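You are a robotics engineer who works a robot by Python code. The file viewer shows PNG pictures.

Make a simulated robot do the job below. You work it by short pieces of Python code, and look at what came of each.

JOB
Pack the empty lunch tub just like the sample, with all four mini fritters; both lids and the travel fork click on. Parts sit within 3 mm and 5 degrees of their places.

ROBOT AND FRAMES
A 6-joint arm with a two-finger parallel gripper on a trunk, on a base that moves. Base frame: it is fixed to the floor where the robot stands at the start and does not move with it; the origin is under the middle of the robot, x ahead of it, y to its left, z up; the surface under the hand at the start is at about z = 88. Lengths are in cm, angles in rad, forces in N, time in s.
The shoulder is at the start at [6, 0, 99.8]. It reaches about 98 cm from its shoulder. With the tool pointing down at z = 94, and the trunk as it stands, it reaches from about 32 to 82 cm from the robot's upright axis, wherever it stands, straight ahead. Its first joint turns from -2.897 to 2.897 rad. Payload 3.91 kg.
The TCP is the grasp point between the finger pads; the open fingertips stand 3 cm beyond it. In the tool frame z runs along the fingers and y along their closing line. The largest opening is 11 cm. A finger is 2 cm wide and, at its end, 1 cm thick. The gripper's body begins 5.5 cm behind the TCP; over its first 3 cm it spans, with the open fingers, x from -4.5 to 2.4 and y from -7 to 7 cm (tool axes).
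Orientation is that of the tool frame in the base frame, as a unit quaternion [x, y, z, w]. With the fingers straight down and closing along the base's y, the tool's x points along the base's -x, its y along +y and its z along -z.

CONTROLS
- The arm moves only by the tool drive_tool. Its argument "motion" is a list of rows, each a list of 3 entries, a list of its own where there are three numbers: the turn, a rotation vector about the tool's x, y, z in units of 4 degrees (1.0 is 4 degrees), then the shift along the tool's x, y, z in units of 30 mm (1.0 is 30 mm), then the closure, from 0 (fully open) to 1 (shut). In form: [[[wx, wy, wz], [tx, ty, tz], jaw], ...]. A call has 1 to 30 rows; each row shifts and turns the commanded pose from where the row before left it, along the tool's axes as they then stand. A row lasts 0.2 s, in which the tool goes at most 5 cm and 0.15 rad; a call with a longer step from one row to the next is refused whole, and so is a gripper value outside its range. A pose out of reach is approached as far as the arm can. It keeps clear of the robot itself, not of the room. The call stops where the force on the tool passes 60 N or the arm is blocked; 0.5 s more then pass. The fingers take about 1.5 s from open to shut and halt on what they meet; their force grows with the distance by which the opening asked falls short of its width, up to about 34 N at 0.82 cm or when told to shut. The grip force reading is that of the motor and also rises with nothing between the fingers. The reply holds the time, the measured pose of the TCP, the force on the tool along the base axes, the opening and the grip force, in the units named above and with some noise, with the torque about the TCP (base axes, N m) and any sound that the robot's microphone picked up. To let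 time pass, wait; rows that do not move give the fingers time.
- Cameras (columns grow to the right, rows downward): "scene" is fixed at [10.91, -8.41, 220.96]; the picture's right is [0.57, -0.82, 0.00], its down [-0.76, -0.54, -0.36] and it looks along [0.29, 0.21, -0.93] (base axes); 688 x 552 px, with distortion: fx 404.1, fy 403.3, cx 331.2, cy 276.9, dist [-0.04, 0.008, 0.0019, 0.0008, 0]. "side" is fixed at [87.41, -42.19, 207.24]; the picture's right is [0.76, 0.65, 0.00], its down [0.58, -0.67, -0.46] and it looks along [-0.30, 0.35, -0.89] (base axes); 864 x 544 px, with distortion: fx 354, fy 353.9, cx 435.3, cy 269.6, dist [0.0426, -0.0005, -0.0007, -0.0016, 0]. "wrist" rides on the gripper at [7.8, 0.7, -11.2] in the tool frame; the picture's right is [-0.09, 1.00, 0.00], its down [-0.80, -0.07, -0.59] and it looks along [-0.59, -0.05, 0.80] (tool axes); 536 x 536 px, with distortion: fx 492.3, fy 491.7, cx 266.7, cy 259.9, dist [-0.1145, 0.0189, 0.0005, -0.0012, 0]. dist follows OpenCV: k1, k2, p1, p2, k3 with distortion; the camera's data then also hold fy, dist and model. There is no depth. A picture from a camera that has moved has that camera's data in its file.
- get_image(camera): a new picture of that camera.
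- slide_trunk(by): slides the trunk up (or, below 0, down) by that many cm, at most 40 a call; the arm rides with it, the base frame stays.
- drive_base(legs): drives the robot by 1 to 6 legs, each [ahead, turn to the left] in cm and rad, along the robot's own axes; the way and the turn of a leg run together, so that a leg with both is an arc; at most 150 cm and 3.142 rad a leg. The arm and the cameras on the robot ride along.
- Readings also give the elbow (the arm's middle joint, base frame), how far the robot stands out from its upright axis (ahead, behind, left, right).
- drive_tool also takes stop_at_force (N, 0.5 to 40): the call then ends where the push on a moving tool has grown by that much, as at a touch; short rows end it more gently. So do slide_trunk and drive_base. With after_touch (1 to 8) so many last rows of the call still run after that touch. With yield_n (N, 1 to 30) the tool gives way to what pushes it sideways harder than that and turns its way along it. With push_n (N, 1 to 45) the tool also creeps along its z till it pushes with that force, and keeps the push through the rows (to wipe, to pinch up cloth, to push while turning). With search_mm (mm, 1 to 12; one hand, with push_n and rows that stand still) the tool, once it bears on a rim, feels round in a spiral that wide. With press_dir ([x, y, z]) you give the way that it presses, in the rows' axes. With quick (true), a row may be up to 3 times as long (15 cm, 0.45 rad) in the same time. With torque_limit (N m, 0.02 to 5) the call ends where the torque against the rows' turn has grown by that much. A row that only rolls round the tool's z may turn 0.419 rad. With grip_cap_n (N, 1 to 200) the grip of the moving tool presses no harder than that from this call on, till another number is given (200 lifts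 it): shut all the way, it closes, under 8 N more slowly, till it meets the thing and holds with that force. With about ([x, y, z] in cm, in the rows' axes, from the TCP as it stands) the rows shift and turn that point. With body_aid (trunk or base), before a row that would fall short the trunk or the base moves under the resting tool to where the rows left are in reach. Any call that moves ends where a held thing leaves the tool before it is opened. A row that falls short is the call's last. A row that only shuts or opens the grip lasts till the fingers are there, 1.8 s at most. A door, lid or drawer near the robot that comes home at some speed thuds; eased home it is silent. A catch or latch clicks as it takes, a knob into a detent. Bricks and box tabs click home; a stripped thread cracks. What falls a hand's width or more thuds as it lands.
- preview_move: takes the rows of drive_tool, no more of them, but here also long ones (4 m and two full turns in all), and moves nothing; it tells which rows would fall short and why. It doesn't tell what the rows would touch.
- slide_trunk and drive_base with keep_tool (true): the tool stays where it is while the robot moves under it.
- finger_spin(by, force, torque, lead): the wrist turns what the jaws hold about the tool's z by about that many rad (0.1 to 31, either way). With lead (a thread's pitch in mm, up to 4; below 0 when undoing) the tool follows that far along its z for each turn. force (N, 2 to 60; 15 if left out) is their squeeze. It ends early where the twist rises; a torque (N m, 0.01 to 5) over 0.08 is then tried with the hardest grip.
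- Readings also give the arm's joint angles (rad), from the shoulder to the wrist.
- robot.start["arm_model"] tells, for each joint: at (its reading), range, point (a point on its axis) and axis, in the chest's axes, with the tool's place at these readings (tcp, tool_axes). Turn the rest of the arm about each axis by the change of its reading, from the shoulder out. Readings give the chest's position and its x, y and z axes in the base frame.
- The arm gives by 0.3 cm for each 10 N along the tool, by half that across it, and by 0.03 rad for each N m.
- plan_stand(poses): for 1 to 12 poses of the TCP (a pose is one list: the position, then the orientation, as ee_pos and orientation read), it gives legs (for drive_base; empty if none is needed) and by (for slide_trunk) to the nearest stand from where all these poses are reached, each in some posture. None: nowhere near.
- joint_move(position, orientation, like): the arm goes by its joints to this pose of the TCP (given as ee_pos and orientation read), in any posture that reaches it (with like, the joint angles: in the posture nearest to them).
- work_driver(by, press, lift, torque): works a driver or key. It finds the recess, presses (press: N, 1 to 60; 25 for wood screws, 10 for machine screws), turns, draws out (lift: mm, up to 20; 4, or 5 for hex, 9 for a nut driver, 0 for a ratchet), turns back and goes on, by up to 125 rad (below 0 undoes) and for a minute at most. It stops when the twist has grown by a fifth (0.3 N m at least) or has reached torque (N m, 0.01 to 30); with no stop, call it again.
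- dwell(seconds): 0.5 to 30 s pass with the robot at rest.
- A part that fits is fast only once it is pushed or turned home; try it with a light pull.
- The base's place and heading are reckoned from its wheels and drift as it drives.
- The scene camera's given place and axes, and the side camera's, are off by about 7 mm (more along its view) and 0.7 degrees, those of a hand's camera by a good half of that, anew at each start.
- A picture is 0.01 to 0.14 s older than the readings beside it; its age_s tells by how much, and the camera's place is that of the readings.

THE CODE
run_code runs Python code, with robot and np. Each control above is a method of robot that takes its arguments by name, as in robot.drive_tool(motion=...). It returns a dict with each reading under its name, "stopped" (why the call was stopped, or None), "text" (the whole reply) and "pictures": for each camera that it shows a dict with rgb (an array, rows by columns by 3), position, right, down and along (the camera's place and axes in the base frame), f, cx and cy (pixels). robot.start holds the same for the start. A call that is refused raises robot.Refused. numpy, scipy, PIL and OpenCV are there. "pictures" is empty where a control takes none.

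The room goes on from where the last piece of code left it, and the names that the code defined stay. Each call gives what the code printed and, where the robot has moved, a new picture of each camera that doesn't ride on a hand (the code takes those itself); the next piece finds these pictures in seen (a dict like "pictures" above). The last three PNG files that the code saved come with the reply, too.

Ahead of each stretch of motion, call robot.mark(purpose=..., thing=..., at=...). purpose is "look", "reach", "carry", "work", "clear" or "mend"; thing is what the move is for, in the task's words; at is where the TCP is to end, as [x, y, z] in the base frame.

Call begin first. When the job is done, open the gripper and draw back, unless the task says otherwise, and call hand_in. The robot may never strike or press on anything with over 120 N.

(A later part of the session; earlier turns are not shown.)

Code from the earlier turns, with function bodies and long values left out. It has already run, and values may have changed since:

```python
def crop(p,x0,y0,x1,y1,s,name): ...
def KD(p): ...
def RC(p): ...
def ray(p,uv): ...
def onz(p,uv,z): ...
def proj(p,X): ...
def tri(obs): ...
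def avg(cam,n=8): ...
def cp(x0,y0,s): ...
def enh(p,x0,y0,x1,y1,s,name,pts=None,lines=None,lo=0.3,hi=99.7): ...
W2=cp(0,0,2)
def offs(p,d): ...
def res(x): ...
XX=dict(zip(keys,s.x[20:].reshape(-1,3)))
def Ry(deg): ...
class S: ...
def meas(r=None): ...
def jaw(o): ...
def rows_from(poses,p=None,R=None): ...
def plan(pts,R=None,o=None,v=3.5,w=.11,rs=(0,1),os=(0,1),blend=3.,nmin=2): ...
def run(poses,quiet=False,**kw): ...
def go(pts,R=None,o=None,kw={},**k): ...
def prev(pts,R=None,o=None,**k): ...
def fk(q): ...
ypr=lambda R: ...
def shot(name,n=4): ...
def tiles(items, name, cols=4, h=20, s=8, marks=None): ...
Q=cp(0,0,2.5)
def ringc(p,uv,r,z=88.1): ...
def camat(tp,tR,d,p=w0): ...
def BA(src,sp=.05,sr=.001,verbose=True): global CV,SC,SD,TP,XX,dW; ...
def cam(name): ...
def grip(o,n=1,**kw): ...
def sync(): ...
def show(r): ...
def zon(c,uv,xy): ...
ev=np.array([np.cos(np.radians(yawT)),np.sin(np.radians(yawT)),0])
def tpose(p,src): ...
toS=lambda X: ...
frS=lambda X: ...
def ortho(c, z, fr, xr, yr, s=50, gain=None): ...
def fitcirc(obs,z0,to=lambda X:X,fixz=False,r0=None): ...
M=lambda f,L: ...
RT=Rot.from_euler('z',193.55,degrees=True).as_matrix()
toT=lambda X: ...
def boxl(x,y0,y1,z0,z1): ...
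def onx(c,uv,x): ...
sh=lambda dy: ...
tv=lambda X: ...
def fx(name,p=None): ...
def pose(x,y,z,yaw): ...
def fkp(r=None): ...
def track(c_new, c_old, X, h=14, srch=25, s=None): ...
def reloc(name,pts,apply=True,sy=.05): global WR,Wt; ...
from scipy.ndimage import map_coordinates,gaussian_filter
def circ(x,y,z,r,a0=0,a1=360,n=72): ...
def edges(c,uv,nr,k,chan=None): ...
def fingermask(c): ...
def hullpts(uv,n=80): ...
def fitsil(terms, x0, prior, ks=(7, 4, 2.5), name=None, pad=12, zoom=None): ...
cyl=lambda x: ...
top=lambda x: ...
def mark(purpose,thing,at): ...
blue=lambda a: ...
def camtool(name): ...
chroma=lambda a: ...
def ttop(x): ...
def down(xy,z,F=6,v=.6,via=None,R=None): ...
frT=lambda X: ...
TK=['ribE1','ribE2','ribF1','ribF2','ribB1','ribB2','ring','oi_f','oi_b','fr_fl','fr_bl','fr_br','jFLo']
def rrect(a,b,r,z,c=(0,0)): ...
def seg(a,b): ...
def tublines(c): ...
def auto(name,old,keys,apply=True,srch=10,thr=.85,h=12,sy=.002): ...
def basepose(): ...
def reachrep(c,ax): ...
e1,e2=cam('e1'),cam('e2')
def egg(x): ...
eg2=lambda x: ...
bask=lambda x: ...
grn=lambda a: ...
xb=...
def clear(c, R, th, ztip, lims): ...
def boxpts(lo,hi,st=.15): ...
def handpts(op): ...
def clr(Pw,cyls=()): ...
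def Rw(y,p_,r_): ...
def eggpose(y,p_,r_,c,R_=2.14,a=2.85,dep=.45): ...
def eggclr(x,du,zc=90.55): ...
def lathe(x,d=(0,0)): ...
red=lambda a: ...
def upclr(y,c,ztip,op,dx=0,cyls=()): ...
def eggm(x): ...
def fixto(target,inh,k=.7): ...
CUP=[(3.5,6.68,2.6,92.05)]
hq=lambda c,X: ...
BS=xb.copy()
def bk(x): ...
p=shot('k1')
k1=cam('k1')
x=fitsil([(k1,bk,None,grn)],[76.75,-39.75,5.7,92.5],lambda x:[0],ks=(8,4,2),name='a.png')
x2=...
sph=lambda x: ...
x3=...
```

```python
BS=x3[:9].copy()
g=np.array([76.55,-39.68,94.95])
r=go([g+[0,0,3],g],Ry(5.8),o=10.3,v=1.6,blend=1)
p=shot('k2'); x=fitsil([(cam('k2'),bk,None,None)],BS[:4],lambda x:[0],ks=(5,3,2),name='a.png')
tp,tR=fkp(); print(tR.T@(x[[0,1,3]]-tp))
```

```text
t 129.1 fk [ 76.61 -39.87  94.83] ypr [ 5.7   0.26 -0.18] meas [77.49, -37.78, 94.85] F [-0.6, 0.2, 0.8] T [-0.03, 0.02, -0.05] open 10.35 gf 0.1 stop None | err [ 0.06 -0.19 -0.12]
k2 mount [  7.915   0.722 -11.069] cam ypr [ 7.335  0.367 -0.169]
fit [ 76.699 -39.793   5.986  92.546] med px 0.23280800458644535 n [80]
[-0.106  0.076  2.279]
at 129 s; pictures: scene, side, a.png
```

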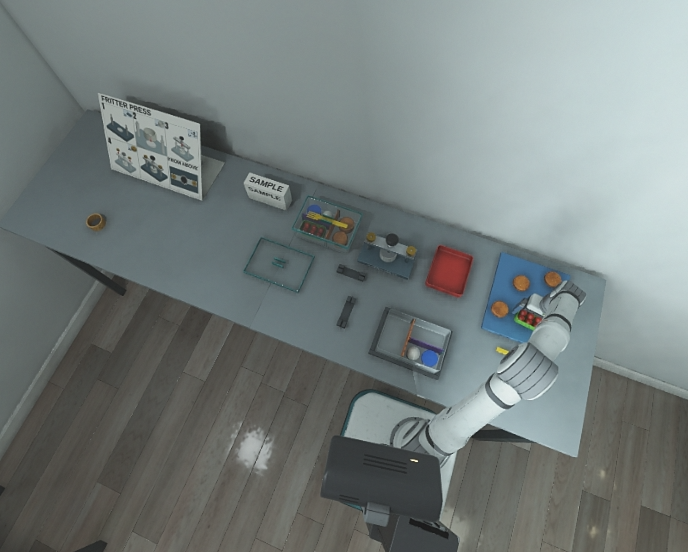

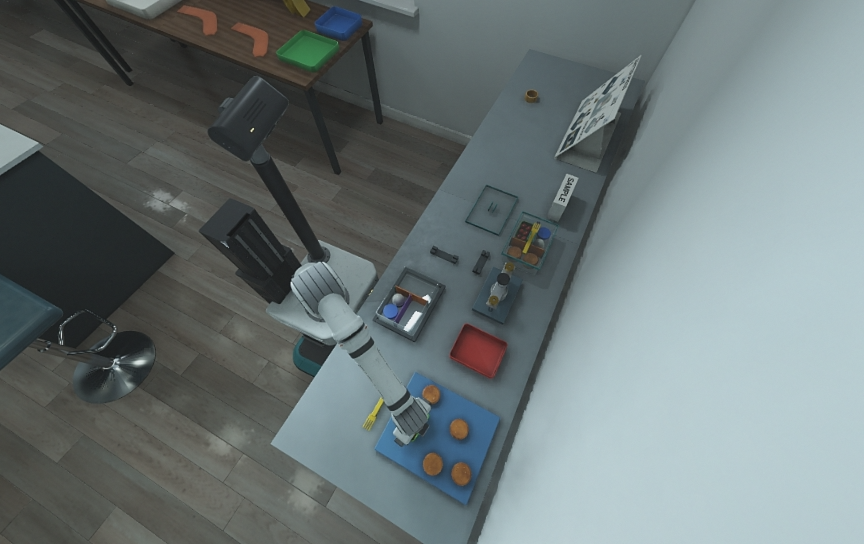

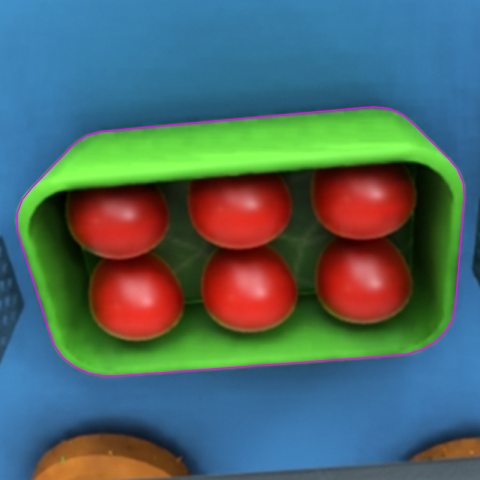

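```python
q=S.p+S.R@[-.08,.07,-.17]
r=run([(q,S.R,9.9),(q,S.R,0)],grip_cap_n=14)
p=shot('k3'); xi=fitsil([(cam('k3'),bk,None,None)],x,lambda x:[0],ks=(4,2)); tp,tR=fkp(); inh=tR.T@(xi[[0,1,3]]-tp); print(inh); zpick=tp[2]
bT=frT([-3.49,4.24,0])
if 8.7<r['opening']<9.3 and inh[2]<2.6:
    mark('carry','tomato basket',bT+[0,0,94.5])
    g=bT-Ry(13.55)@inh; g[2]=0
    r=go([[S.p[0],S.p[1],102.5],g+[0,0,102.5],g+[0,0,100.6]],Ry(13.55),v=3,blend=4)
    p=shot('k4'); c=cam('k4'); enh(p,0,0,536,400,2.5,'b.png',pts=[proj(c,XX[k]) for k in TK+['pi_e','pi_o','fr_fr']])
```

```text
t 130.2 fk [ 76.75 -39.79  95.04] ypr [ 5.7   0.26 -0.18] meas [77.73, -37.77, 95.1] F [-0.1, -0.1, 1.1] T [-0.03, 0.02, 0.0] open 8.92 gf 9.7 stop None | err [ 0.13 -0.19 -0.08]
k3 mount [  8.032   0.838 -11.048] cam ypr [ 7.39   0.233 -0.239]
fit [ 76.718 -39.807   6.066  92.53 ] med px 0.22105043373292688 n [65]
[ 0.025 -0.003  2.514]
t 133.9 fk [ 52.87 -15.1  100.79] ypr [13.23 -0.07  0.15] meas [53.17, -13.74, 100.74] F [0.2, 0.7, -0.9] T [-0.01, 0.0, -0.01] open 8.92 gf 13.2 stop None | err [ 0.16 -0.09  0.19]
k4 mount [  8.012   0.821 -11.161] cam ypr [14.838 -0.094  0.155]
at 134 s; pictures: scene, side, b.png
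```

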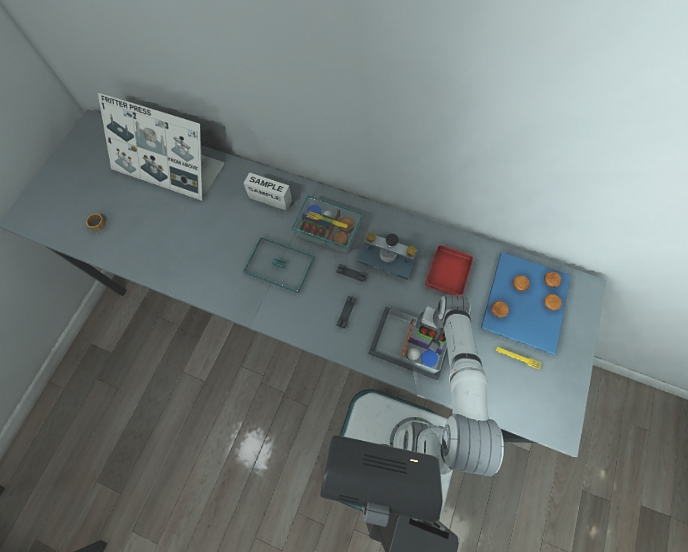

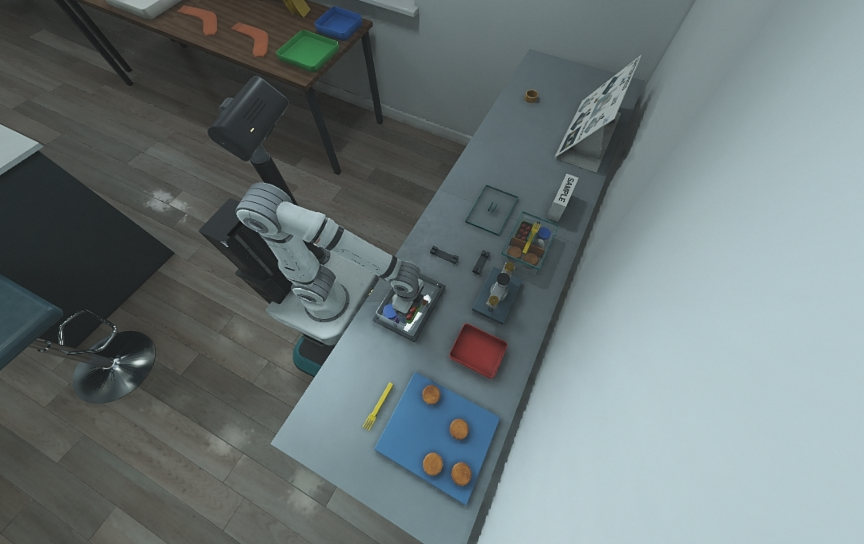

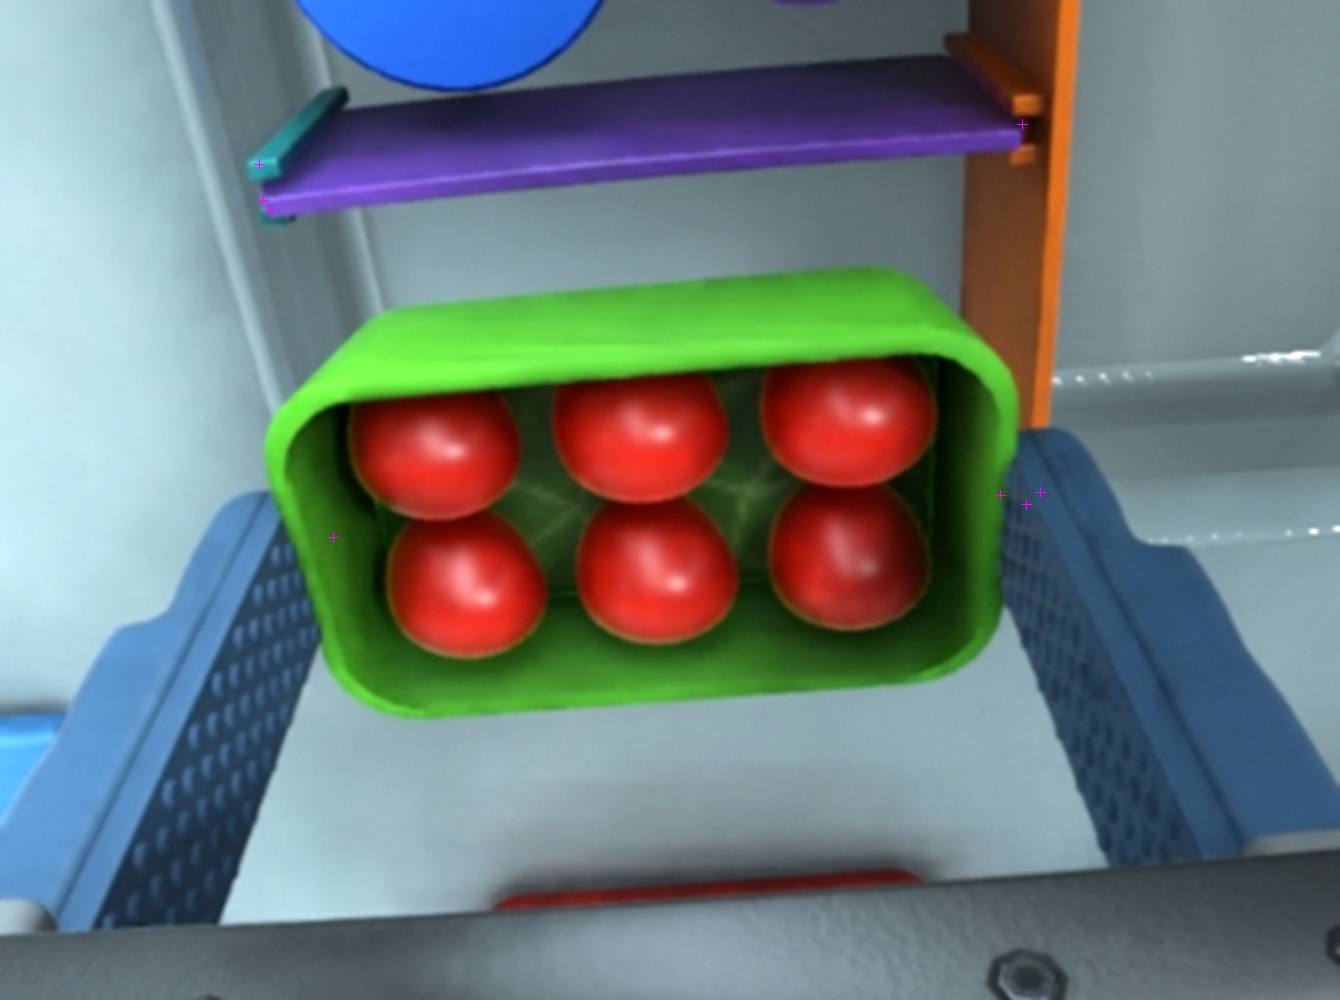

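```python
reloc('k4',[(XX['ribE1'],Q(264,171)),(XX['pi_e'],Q(267,207)),(XX['ribE2'],Q(278,217)),(XX['pi_o']+.08*ev,Q(1020,139))],sy=.001)
xi=fitsil([(cam('k4'),bk,None,None)],[*fkp()[0][:2],13.4,fkp()[0][2]-2.5],lambda x:[0],ks=(4,2)); tp,tR=fkp(); inh=tR.T@(xi[[0,1,3]]-tp); print(inh,toT(xi[[0,1,3]]))
Rg=Ry(13.6); g=fixto(frT([-3.49,4.26,0]),inh,.9)-Rg@inh
r=down(g,94.0,F=3,v=.55,via=[g[0],g[1],100.2],R=Rg)
p=shot('k5'); auto('k5','k4',['ribE1','pi_e','pi_o'])
tp,tR=fkp(); print('basket',toT(tp+tR@inh),'zpick',zpick,tp[2])
print({k:round(float(v),2) for k,v in clr(toT(handpts(9.3)@tR.T+tp),CUP).items() if v<.5})
enh(p,0,0,536,400,2,'a.png',lines=tublines(CV['k5'])[:1])
```

```text
reloc d [-0.135 -0.039  0.094] deg [-0.006  0.001  0.012] res [[-0.0, 0.0], [0.3, 0.1], [-0.8, 0.1], [0.2, -0.2]]
fit [ 52.734 -15.119  13.134  98.259] med px 0.13817564725130183 n [64]
[-0.003  0.014  2.529] [-3.513  4.349 98.259]
t 137.3 fk [ 52.58 -15.16  94.71] ypr [13.73 -0.01  0.11] meas [53.11, -13.71, 94.72] F [0.1, -0.4, 0.3] T [-0.02, -0.01, -0.02] open 8.92 gf 12.8 stop stopped in row 14: the force on the tool changed by as much as was asked; the commanded pose now lies on the row's line, as far along as the tool got | err [ 0.03 -0.18  0.71]
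    stopped in row 14 the force on the tool changed by as much as was asked; the commanded pose now lies on the row's line, as far along as the tool got
k5 mount [  7.975   0.614 -11.085] cam ypr [15.331 -0.047  0.024]
low pi_e 0.82049227
reloc d [ 0.021 -0.001  0.084] deg [ 0.002  0.003 -0.038] res [[-0.1, -0.1], [0.1, 0.1]]
basket [-3.375  4.34  92.178] zpick 95.04408939123189 94.7067407913105
{'end+': -0.01, 'orange': 0.3}
at 137 s; pictures: scene, side, a.png
```

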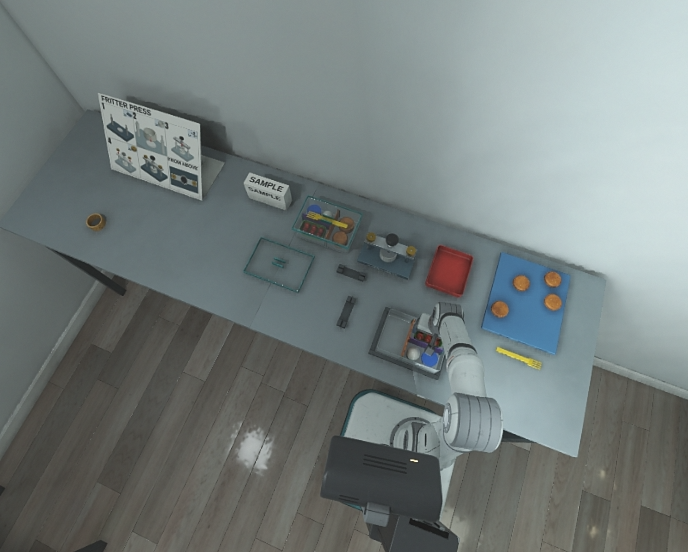

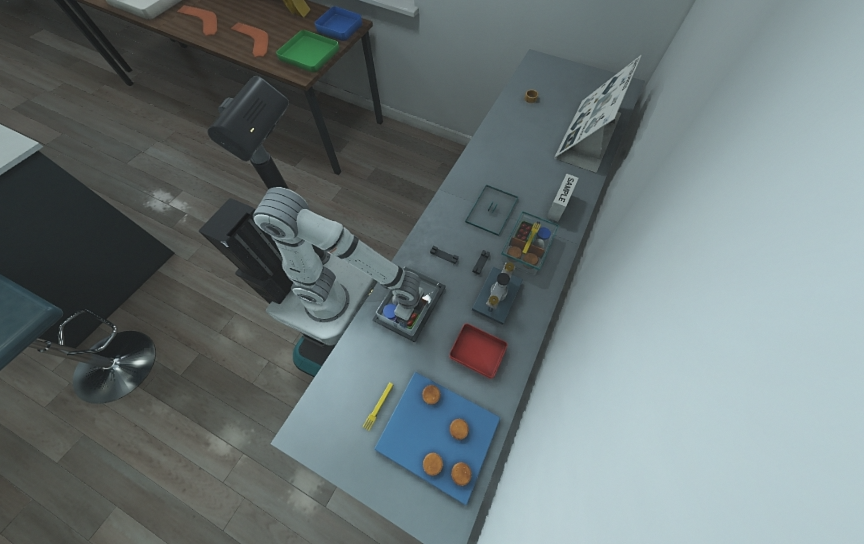

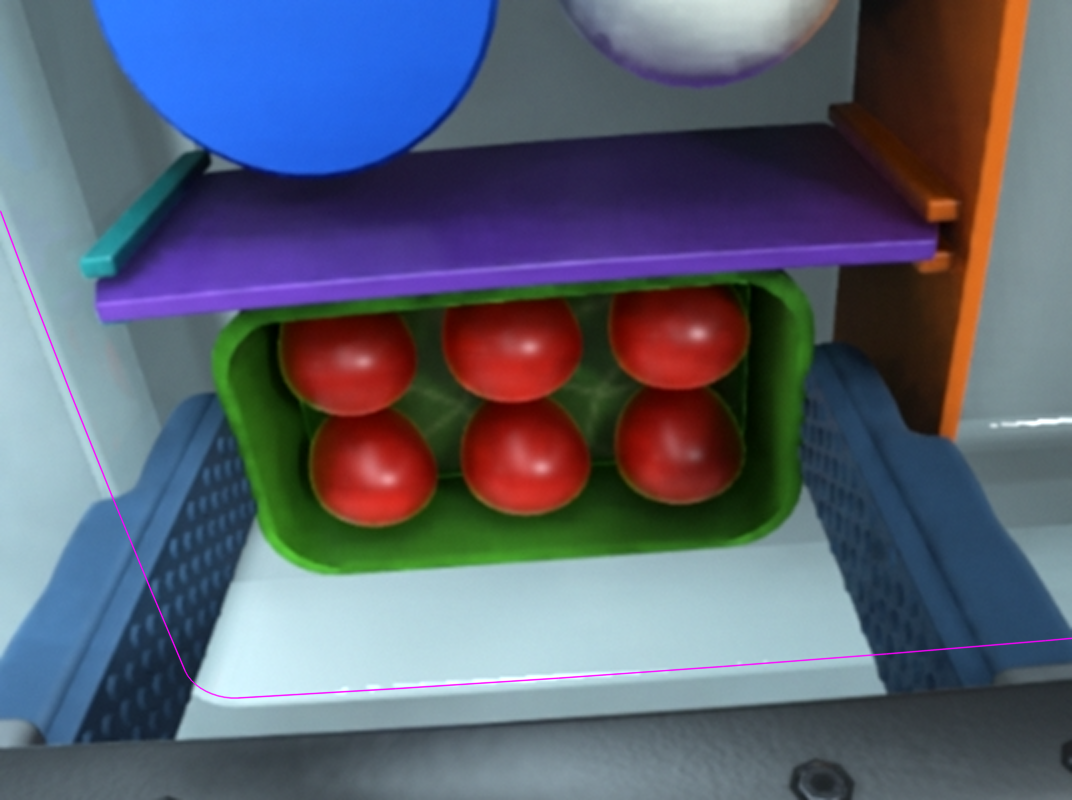

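```python
q=S.p+RT@[-.11,-.11,0]
r=run([(q,S.R,0)]*2); tp,tR=fkp(); print('basket',toT(tp+tR@inh))
mark('clear','tomato basket',S.p+[0,0,6])
r=grip(9.3,2)
r=go([S.p+[0,0,5.5]],v=1.6)
p=shot('k6'); auto('k6','k4',['ribE1','pi_e','pi_o'])
x=fitsil([(CV['k6'],bk,lambda q,n:n[:,1]>-.4,None)],[*frT([-3.5,4.25,0])[:2],13.5,91.76],lambda x:[(x[3]-91.76)/.1],ks=(4,2)); print(toT(x[[0,1,3]]))
enh(p,0,0,536,400,2,'a.png',lines=[proj(CV['k6'],frT(rrect(2.59,4.59,1.2,91.76,(-3.49,4.25))))])
```

```text
t 137.9 fk [ 52.69 -14.98  94.77] ypr [13.59 -0.15  0.03] meas [53.02, -13.55, 94.67] F [0.5, -1.1, 0.0] T [-0.08, -0.04, -0.06] open 8.92 gf 12.5 stop None | err [ 0.04 -0.14  0.11]
basket [-3.508  4.192 92.239]
t 138.6 fk [ 52.68 -14.98  94.7 ] ypr [13.59 -0.04 -0.  ] meas [53.05, -13.52, 94.66] F [0.8, 0.7, 0.1] T [0.01, 0.02, 0.01] open 9.32 gf 0.1 stop None | err [ 0.03 -0.13  0.04]
    mean force [-0.04, -0.13, 0.6]
t 140.0 fk [ 52.73 -14.96 100.26] ypr [13.7  -0.1   0.02] meas [53.15, -13.58, 100.25] F [0.3, -0.3, 1.1] T [-0.02, 0.01, 0.03] open 9.32 gf 0.0 stop None | err [ 0.09 -0.12  0.1 ]
k6 mount [  8.045   0.765 -11.114] cam ypr [15.308 -0.055  0.023]
reloc d [-0.047  0.036  0.027] deg [-0.007 -0.001  0.208] res [[-0.1, 0.3], [0.0, 0.1], [0.1, -0.5]]
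fit [ 52.746 -14.959  13.484  91.788] med px 0.11612467455177011 n [49]
[-3.563  4.196 91.788]
at 140 s; pictures: scene, side, a.png
```

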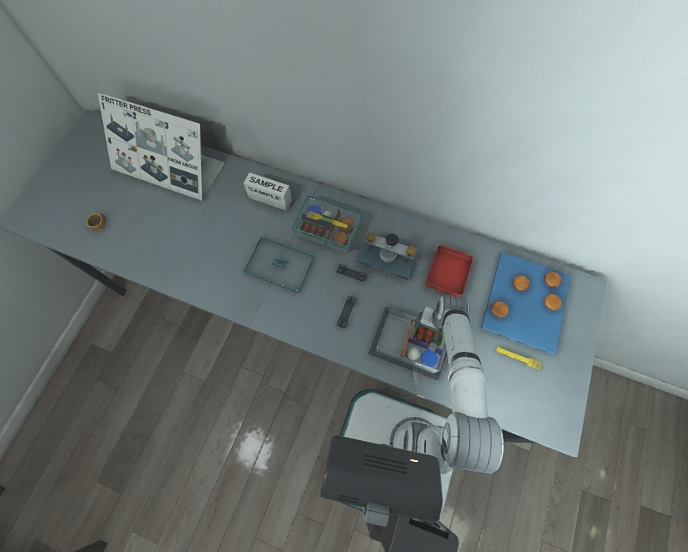

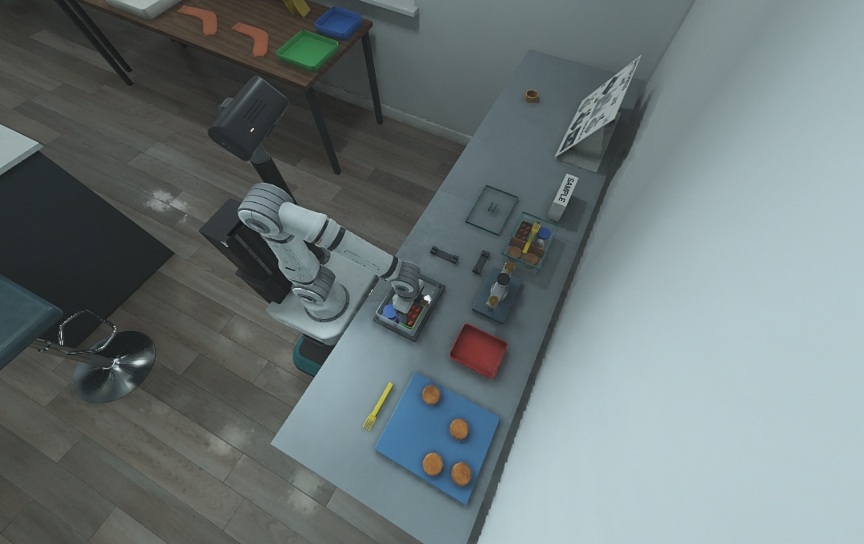

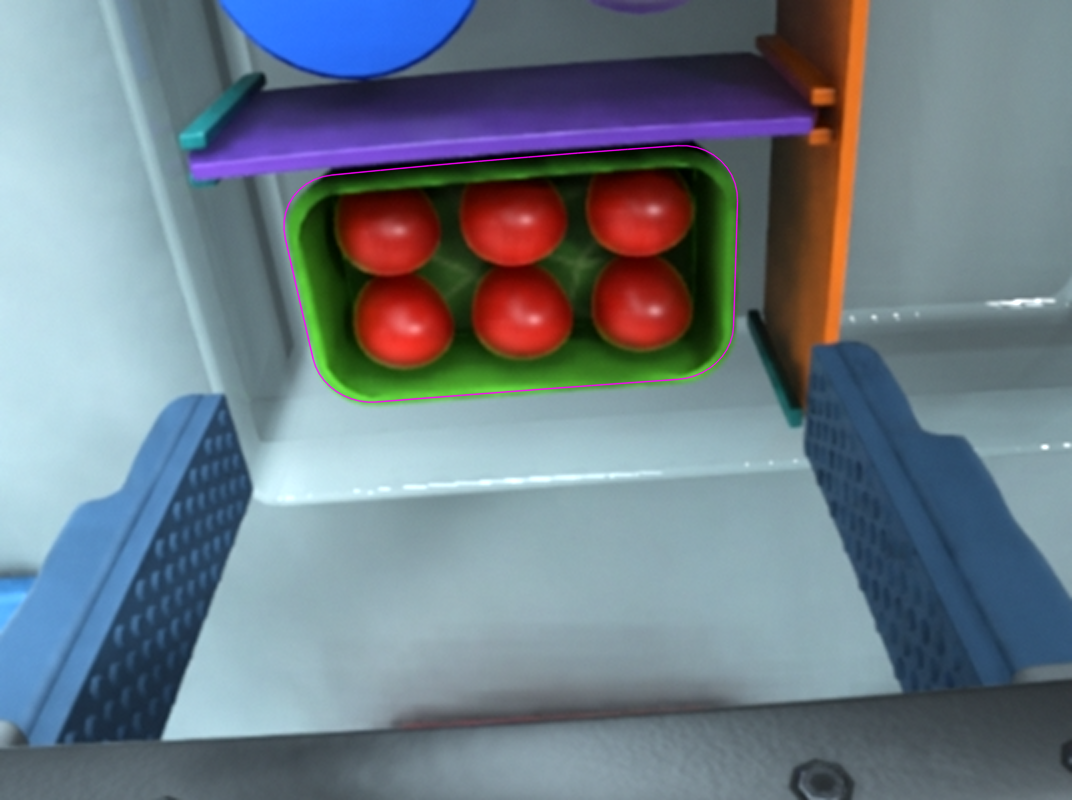

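```python
def frm(x,sh): return np.vstack([circ(x[0],x[1],x[2]+z,r_) for z,r_ in((0,sh[1]),(sh[3],sh[0]),(sh[2]-sh[3],sh[0]),(sh[2],sh[1]))])
k2=cam('k2'); FP={}
def shf(n,ref):  # same camera, moved so that both views share a frame
    return n
for n,uv in(('f2',W2(790,620)),('f3',W2(368,614)),('f1',W2(975,175))):
    X=onz(k1,uv,89.8)
    x=fitsil([(k1,lambda x:frm(x,x[3:]),None,None)],[X[0],X[1],88.9,2.8,2.42,1.8,.45],lambda x:[(x[2]-88.9)/.02,(x[4]-2.42)/.1,(x[5]-1.8)/.2,(x[6]-.45)/.1],ks=(6,3,2)); FP[n]=x[:3]; print(n,x[:2]-XX[n][:2])
SH=[2.78,2.42,1.78,.45]
fr=lambda x:frm(x,SH)
stack=lambda x:np.vstack([fr([x[0],x[1],x[2]]),fr([x[3],x[4],x[2]+SH[2]])])
org=lambda a:np.clip((a[...,0]-a[...,2]),-12,25)
for v_,k1_,k2_ in((-3.17,lambda q,n:q[:,0]>243,lambda q,n:(q[:,1]>98)&(q[:,1]<168)),(3.17,lambda q,n:~((q[:,0]>205)&(q[:,1]>92)),lambda q,n:(q[:,1]>238)|((q[:,1]<203)&(q[:,1]>185)))):
    X=frS([v_,-6.08,0]); x=fitsil([(CV['s1'],stack,k1_,None),(CV['s2'],stack,k2_,None)],[X[0],X[1],88.1,X[0],X[1]],lambda x:[(x[2]-88.1)/.05],ks=(3,2),name='a.png' if v_<0 else 'b.png'); print(toS(x[:3]),toS([x[3],x[4],0]))
for cv_ in (3.15,-3.15):
    L=[]
    for y in list(range(-36,-18))+list(range(46,64)):
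        d=upclr(y,(cv_,-6.03),88.5,5.8,0,[(-cv_,-6.03,2.8,91.7)]); L.append((round(min(d.values()),2),y,{k:round(float(v),2) for k,v in d.items() if v<.6}))
    L.sort(key=lambda a:-a[0]); print(cv_,L[:4])
```

```text
fit [ 87.606 -32.116  88.9     2.792   2.382   1.759   0.428] med px 0.1711727067628317 n [61]
f2 [-0.189  0.054]
fit [ 87.476 -44.044  88.9     2.791   2.385   1.754   0.421] med px 0.17981145856811054 n [79]
f3 [-0.285  0.098]
fit [ 74.867 -30.154  88.9     2.805   2.42    1.775   0.462] med px 0.16428747103981323 n [59]
f1 [-0.084  0.177]
fit [65.283 28.562 88.121 65.284 28.557] med px 0.18700065891074757 n [65, 39]
[-3.185 -6.087 88.121] [-3.186 -6.091  0.   ]
fit [71.508 30.066 88.131 71.486 30.05 ] med px 0.1849384077547569 n [60, 40]
[ 3.218 -6.081 88.131] [ 3.194 -6.092  0.   ]
3.15 [(np.float64(0.05), -26, {'wall+': 0.09, 'end-': 0.05, 'orange': 0.11, 'rib+': 0.44}), (np.float64(0.05), 53, {'wall+': 0.09, 'end-': 0.05, 'orange': 0.11}), (np.float64(0.05), 54, {'wall+': 0.05, 'end-': 0.08, 'orange': 0.14}), (np.float64(0.04), -27, {'wall+': 0.04, 'end-': 0.08, 'orange': 0.14, 'rib+': 0.44})]
-3.15 [(np.float64(0.05), -26, {'wall-': 0.09, 'end-': 0.05, 'orange': 0.11}), (np.float64(0.05), 53, {'wall-': 0.09, 'end-': 0.05, 'orange': 0.11, 'rib-': 0.44}), (np.float64(0.05), 54, {'wall-': 0.05, 'end-': 0.08, 'orange': 0.14, 'rib-': 0.44}), (np.float64(0.04), -27, {'wall-': 0.04, 'end-': 0.08, 'orange': 0.14})]
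at 140 s; pictures: a.png, b.png
```

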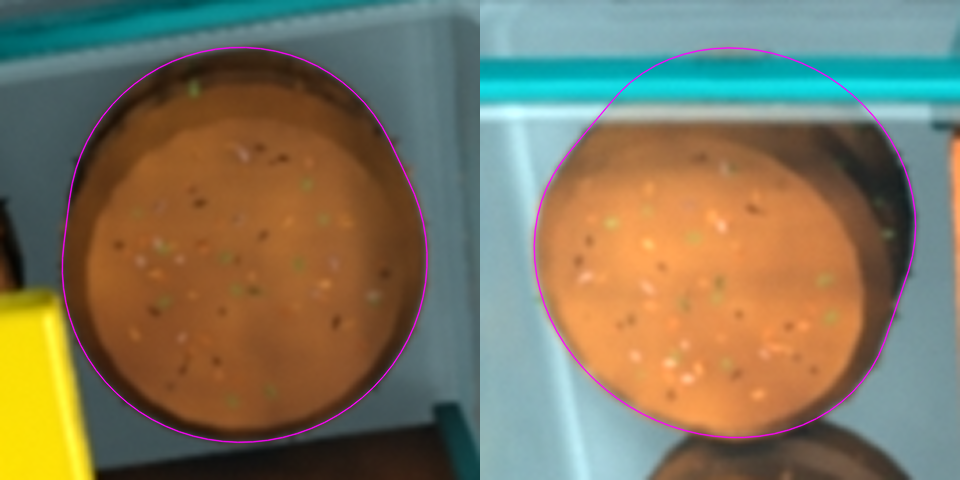

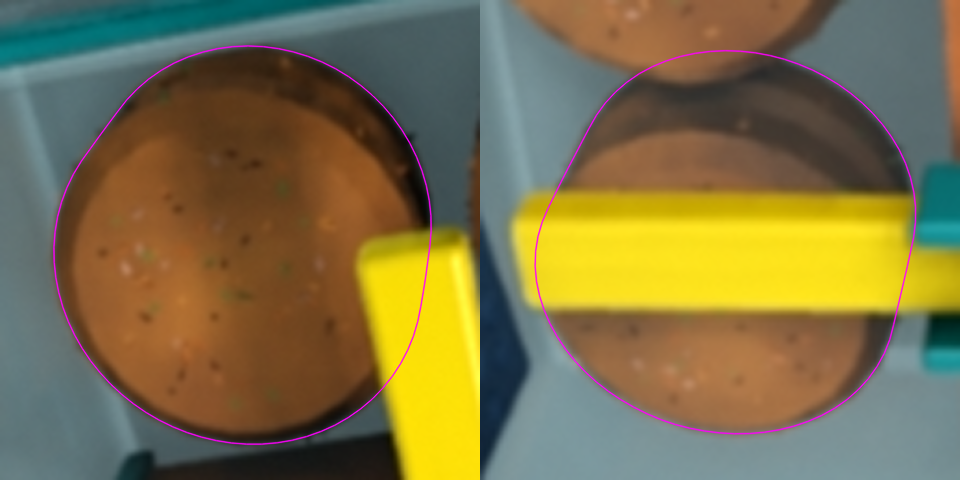

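```python
SH[:]=[2.79,2.39,1.77,.43]; YF=-26.5
def pickfr(n,X,hover=96.5,yaw=YF):
    global inh,zpick
    mark('reach','mini fritter',[X[0],X[1],92.2])
    go([[X[0],X[1],hover]] if S.p[2]<100 else [[.5*(X[0]+S.p[0]),.5*(X[1]+S.p[1]),S.p[2]+.5],[X[0],X[1],hover]],Ry(yaw),o=7.2,v=4.2,blend=12)
    p=shot(n+'a'); x=fitsil([(cam(n+'a'),fr,None,None)],[X[0],X[1],88.9],lambda x:[(x[2]-88.9)/.05],ks=(9,4,2))
    g=fixto(x,np.zeros(3),.7); g[2]=92.3
    go([g+[0,0,2.5],g],v=1.5,blend=1)
    p=shot(n+'b'); x=fitsil([(cam(n+'b'),fr,None,None)],x,lambda x:[(x[2]-88.9)/.1],ks=(6,3,2),name='a.png')
    tp,tR=fkp(); inh=tR.T@(x-tp); print('in hand',inh); return x
def closefr(n,x):
    global inh,zpick
    q=S.p+S.R@[inh[0],inh[1],0]
    r=run([(q,S.R,6.4),(q,S.R,0),(q,S.R,0)],grip_cap_n=8)
    p=shot(n+'c'); x=fitsil([(cam(n+'c'),fr,None,None)],x,lambda x:[(x[2]-88.9)/.1],ks=(4,2))
    tp,tR=fkp(); inh=tR.T@(x-tp); zpick=tp[2]; print('in hand',inh); return 5.1<r['opening']<5.7
def carryfr(n,cT,z=98.3,back=0):
    mark('carry','mini fritter',frT([*cT,91.5]))
    Rg=Ry(YF); g=frT([*cT,0])-Rg@inh; g[2]=0
    d=g-S.p; d[2]=0; d/=np.linalg.norm(d)
    go([np.array([S.p[0],S.p[1],100])+back*d,g+[0,0,100],g+[0,0,z]],Rg,v=3.3,blend=4)
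    p=shot(n+'d'); c=cam(n+'d'); enh(p,0,0,536,400,2.5,'b.png',pts=[proj(c,XX[k]) for k in TK+['pi_e','pi_o','fr_fr']])
x=pickfr('f1',FP['f1'])
if abs(inh[:2]).max()<.4 and 3.05<inh[2]<3.7 and closefr('f1',x): carryfr('f1',(-3.15,-6.05))
```

```text
t 142.4 fk [ 74.87 -30.24  96.41] ypr [-26.29   0.18   0.06] meas [75.78, -28.3, 96.37] F [0.1, 0.2, 0.4] T [0.02, -0.02, -0.01] open 7.28 gf 0.1 stop None | err [ 0.01 -0.08 -0.09]
f1a mount [  8.018   0.573 -11.04 ] cam ypr [-24.925   0.207   0.129]
fit [ 74.77  -30.201  88.933] med px 0.222497502992546 n [79]
t 143.7 fk [ 74.74 -30.44  92.31] ypr [-26.42   0.13   0.08] meas [75.46, -28.55, 92.18] F [1.0, 0.4, 1.1] T [0.04, 0.01, 0.01] open 7.28 gf 0.1 stop None | err [-0.03 -0.29  0.01]
f1b mount [  7.937   0.754 -11.17 ] cam ypr [-24.804   0.257  -0.099]
fit [ 74.807 -30.289  88.977] med px 0.2417258594908276 n [78]
in hand [-0.003  0.157  3.328]
t 145.8 fk [ 74.87 -30.19  92.24] ypr [-26.61   0.22  -0.02] meas [75.64, -28.22, 92.3] F [0.1, 0.1, 0.9] T [0.0, 0.02, 0.0] open 5.44 gf 7.7 stop None | err [ 0.03 -0.19 -0.06]
    mean force [-0.03, 0.49, 0.05]
f1c mount [  7.886   0.588 -11.095] cam ypr [-25.186   0.107  -0.047]
fit [ 74.845 -30.19   88.913] med px 0.2199620872083976 n [56]
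in hand [ 0.008 -0.006  3.331]
t 149.3 fk [50.06 -5.32 98.45] ypr [-26.59   0.1    0.08] meas [50.15, -4.02, 98.41] F [0.4, -0.1, -0.6] T [0.03, 0.03, 0.0] open 5.44 gf 7.6 stop None | err [ 0.11 -0.22  0.15]
f1d mount [  7.796   0.586 -11.046] cam ypr [-25.236   0.153  -0.032]
at 149 s; pictures: scene, side, a.png, b.png
```

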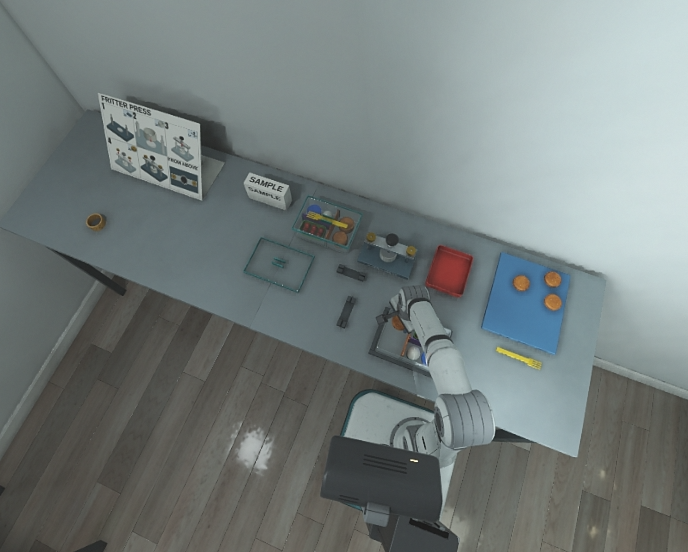

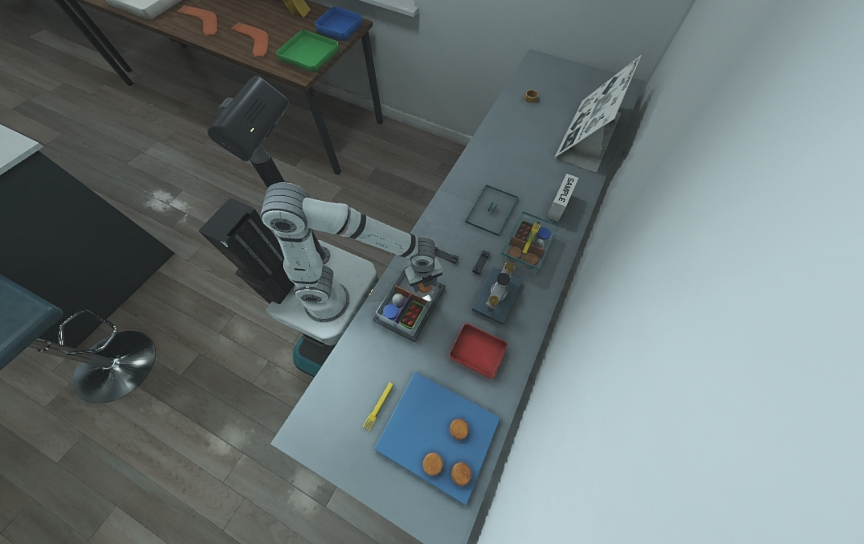

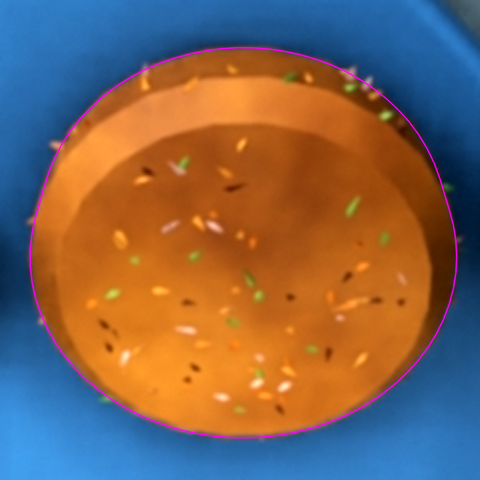

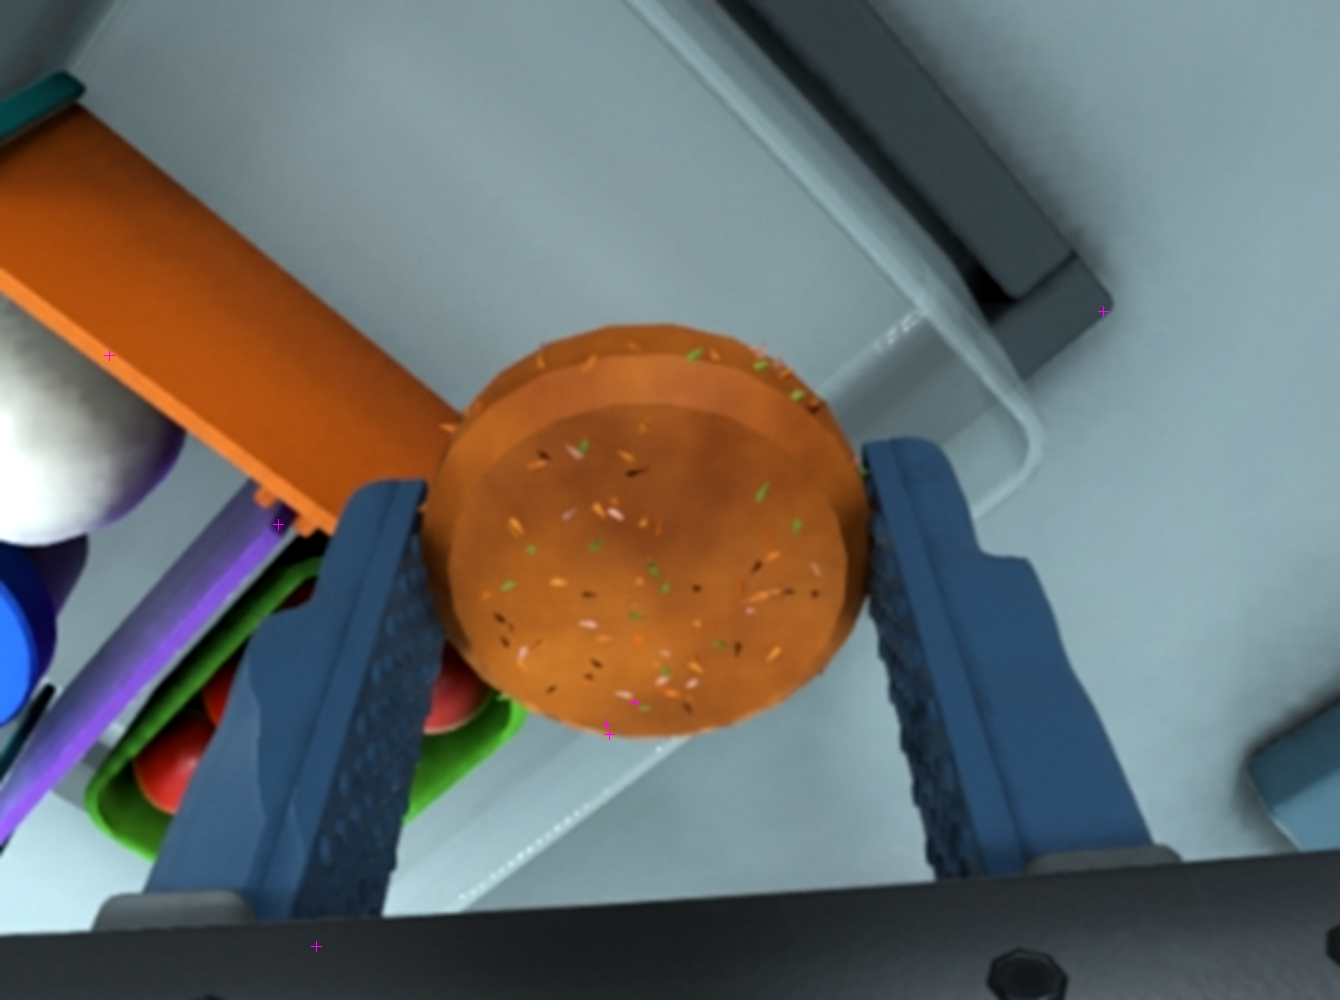

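```python
def prof(c,ax_,c0,rng,z,w=.8):
    t=np.arange(-w,w,.01)+c0; s_=np.linspace(*rng,40); A_,B_=np.meshgrid(t,s_,indexing='ij')
    X=np.stack([A_,B_,0*A_+z] if ax_==0 else [B_,A_,0*A_+z],-1); uv=proj(c,frT(X))
    v=np.stack([map_coordinates(c['rgbf'][...,j],[uv[...,1],uv[...,0]],order=3) for j in range(3)],-1).mean(1)
    g=np.linalg.norm(np.gradient(v,axis=0),axis=1); pk=[i for i in range(2,len(t)-2) if g[i]>g[i-1] and g[i]>=g[i+1] and g[i]>.25*g.max()]
    return [(round(float(t[i]),2),round(float(np.gradient(v.sum(1))[i]),1)) for i in pk]
c=cam('f1d')
print('end',prof(c,1,-10.15,(-3,1),94.35)); print('end b',prof(c,1,-10.15,(-6,-5),94.35)); print('back',prof(c,0,-6.9,(-9.4,-8.8),94.35),prof(c,0,-6.9,(-1,3),94.35)); print('orange',prof(c,1,-1.78,(1,4.5),93.76)); print('purple',prof(c,0,0,(0,5),93.76))
print('frame',toT(onz(c,Q(1112,304),89.04)))
for n in('w5','w7'): print(n,'end',prof(CV[n],1,-10.15,(-3,3),94.35),'back',prof(CV[n],0,-6.9,(-9,-7),94.35),'front',prof(CV[n],0,6.9,(-8,-4),94.35))
print('w10',prof(CV['w10'],0,-6.9,(3,8),94.35),prof(CV['w10'],0,6.9,(3,8),94.35),prof(CV['w10'],1,10.15,(1,5),94.35))
```

```text
end [(-10.78, 3.4), (-10.72, 11.6), (-10.69, 9.5), (-10.57, 3.7), (-10.48, 7.1), (-10.37, 4.8), (-10.27, 7.9), (-10.25, 5.5), (-10.05, -7.2), (-9.97, 3.9)]
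end b [(-10.43, 4.0), (-10.23, 4.6), (-10.11, 3.7), (-10.01, -10.0)]
back [(-6.98, -1.3), (-6.89, 3.9), (-6.73, -2.5), (-6.67, -2.6), (-6.25, -1.2), (-6.18, -1.2)] [(-6.89, 8.5), (-6.67, -3.5)]
orange [(-1.96, 9.5), (-1.67, -10.7)]
purple [(-0.64, -4.1), (-0.59, -4.1), (-0.32, 16.8), (-0.16, -0.6), (0.12, -4.0), (0.77, 11.1)]
frame [ -8.457 -11.909  89.04 ]
w5 end [(-10.2, 2.2), (-10.0, -6.3), (-9.58, -2.5)] back [(-6.88, 1.1), (-6.61, -0.9)] front [(6.67, -2.3), (6.74, 5.6), (6.96, -3.8), (7.58, -3.3)]
w7 end [(-10.21, 2.2), (-9.99, -6.8), (-9.71, -2.0)] back [(-7.55, 0.2), (-7.41, 0.2), (-7.28, 0.2), (-7.13, 0.2), (-6.88, 0.2), (-6.72, 0.3), (-6.55, 0.2), (-6.36, 0.2), (-6.14, 0.2)] front [(6.74, 5.5), (6.97, -4.4), (7.41, -14.0), (7.45, -14.1), (7.55, -9.2), (7.59, -7.5), (7.63, -6.7), (7.65, -7.0)]
w10 [(-6.96, 6.3), (-6.84, 3.5), (-6.73, -3.2)] [(6.71, 4.7), (6.82, 13.5), (6.96, -18.3)] [(9.98, -3.9), (10.04, 6.7), (10.82, -15.4)]
at 149 s; pictures: none, as the robot has not moved
```

```python
def lowerfr(n,cT,zend):
    Rg=Ry(YF); g=fixto(frT([*cT,0]),inh,1)-Rg@inh
    r=down(g,zend-.35,F=3,v=.6,via=[g[0],g[1],S.p[2]-.4],R=Rg)
    p=shot(n+'e'); tp,tR=fkp(); print('fritter',toT(tp+tR@inh),'expected z',zend,tp[2]); enh(p,0,0,536,400,2,'b.png'); return tp[2]-zend
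CV['f1d']=cam('f1d')
dz=lowerfr('f1',(-3.08,-6.0),zpick-.8)
c=cam('f1e'); print('end',prof(c,1,-10.15,(-2,1),94.35,.5),'orange',prof(c,1,-1.78,(1,2.5),93.76))
```

```text
t 151.8 fk [49.95 -5.05 94.65] ypr [-26.63   0.15   0.16] meas [50.14, -3.76, 94.65] F [0.4, -0.4, 1.5] T [0.05, -0.08, -0.01] open 5.44 gf 7.6 stop stopped in row 9: the force on the tool changed by as much as was asked; the commanded pose now lies on the row's line, as far along as the tool got | err [ 0.16 -0.11  3.56]
    stopped in row 9 the force on the tool changed by as much as was asked; the commanded pose now lies on the row's line, as far along as the tool got
f1e mount [  7.912   0.654 -11.196] cam ypr [-25.194   0.188   0.084]
fritter [-3.16  -6.108 91.319] expected z 91.44417916327322 94.65039445694782
end [(-10.57, 7.8), (-10.24, 5.3), (-10.12, 3.5), (-10.02, -10.5), (-9.97, 4.5)] orange [(-1.99, 10.7), (-1.68, -11.3)]
at 152 s; pictures: scene, side, b.png
```

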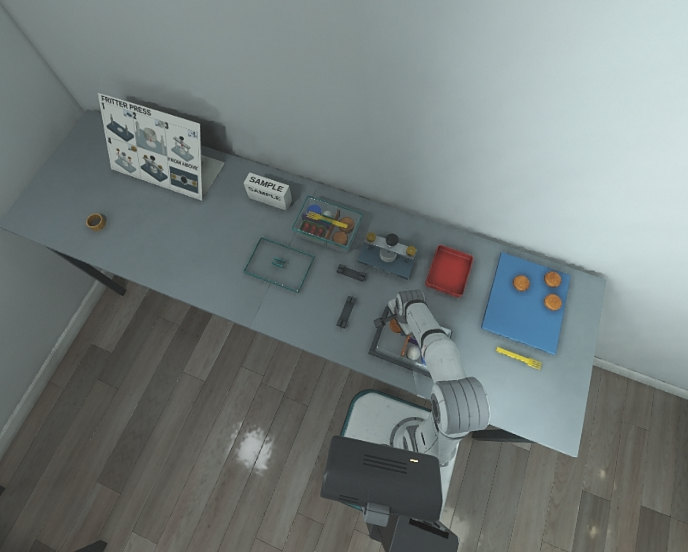

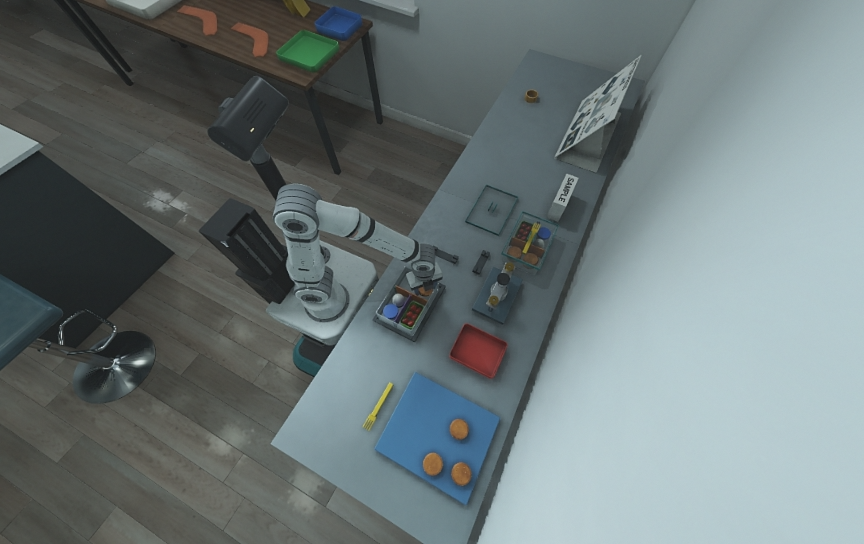

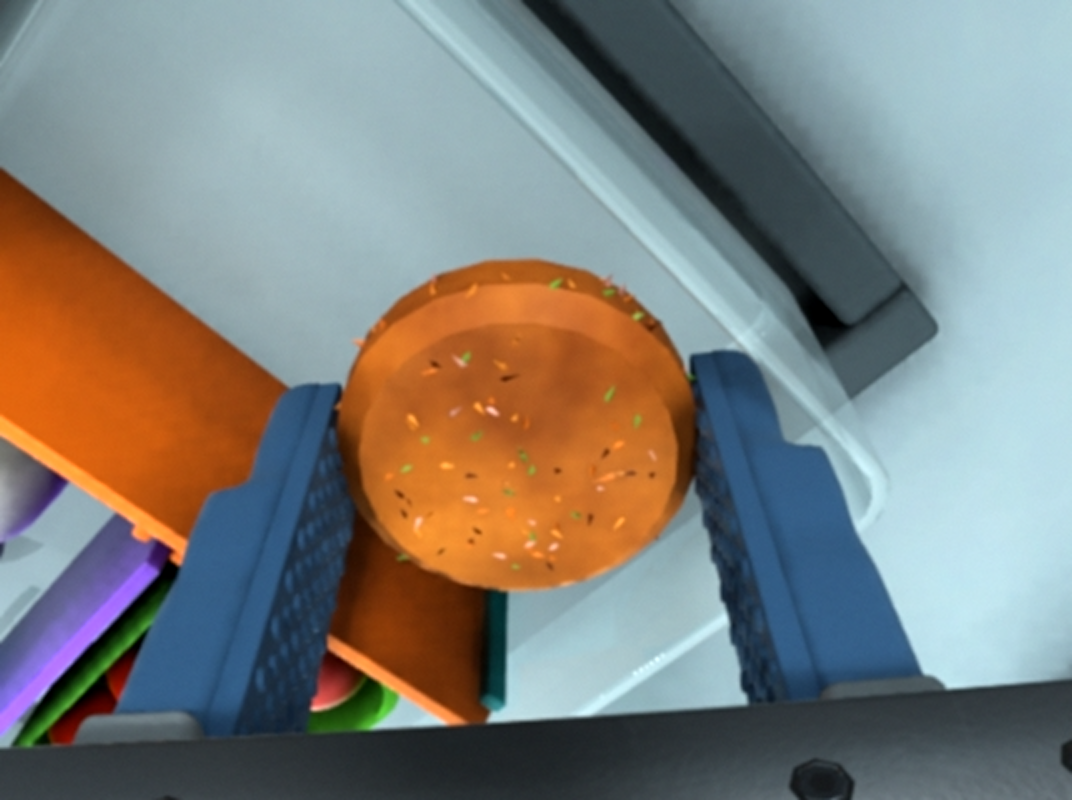

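```python
print('back',prof(c,0,-6.85,(-5.5,-3),94.35,.5),prof(c,0,-6.85,(-5.5,-3),94.2,.5),'rib',toT(onz(c,W2(492,704),93.14)))
YF=-25; Rg=Ry(YF); g=S.p+RT@[.12,.09,0]
r=down(g,zpick-1.15,F=3,v=.5,via=[g[0],g[1],S.p[2]+.05],R=Rg)
p=shot('f1f'); tp,tR=fkp(); print('fritter',toT(tp+tR@inh)); enh(p,0,0,536,400,2,'b.png')
```

```text
back [(-6.87, 6.2)] [(-6.99, 6.4), (-6.74, -1.7)] rib [-6.39  -2.109 93.14 ]
t 154.3 fk [49.82 -5.2  91.45] ypr [-25.08   0.26   0.02] meas [49.89, -3.96, 91.41] F [0.8, -0.1, 0.5] T [-0.01, 0.02, 0.02] open 5.44 gf 7.7 stop stopped in row 9: the force on the tool changed by as much as was asked; the commanded pose now lies on the row's line, as far along as the tool got | err [ 0.12 -0.15  0.35]
    stopped in row 9 the force on the tool changed by as much as was asked; the commanded pose now lies on the row's line, as far along as the tool got
f1f mount [  7.912   0.676 -11.195] cam ypr [-23.726   0.21   -0.127]
fritter [-2.981 -5.985 88.117]
at 154 s; pictures: scene, side, b.png
```

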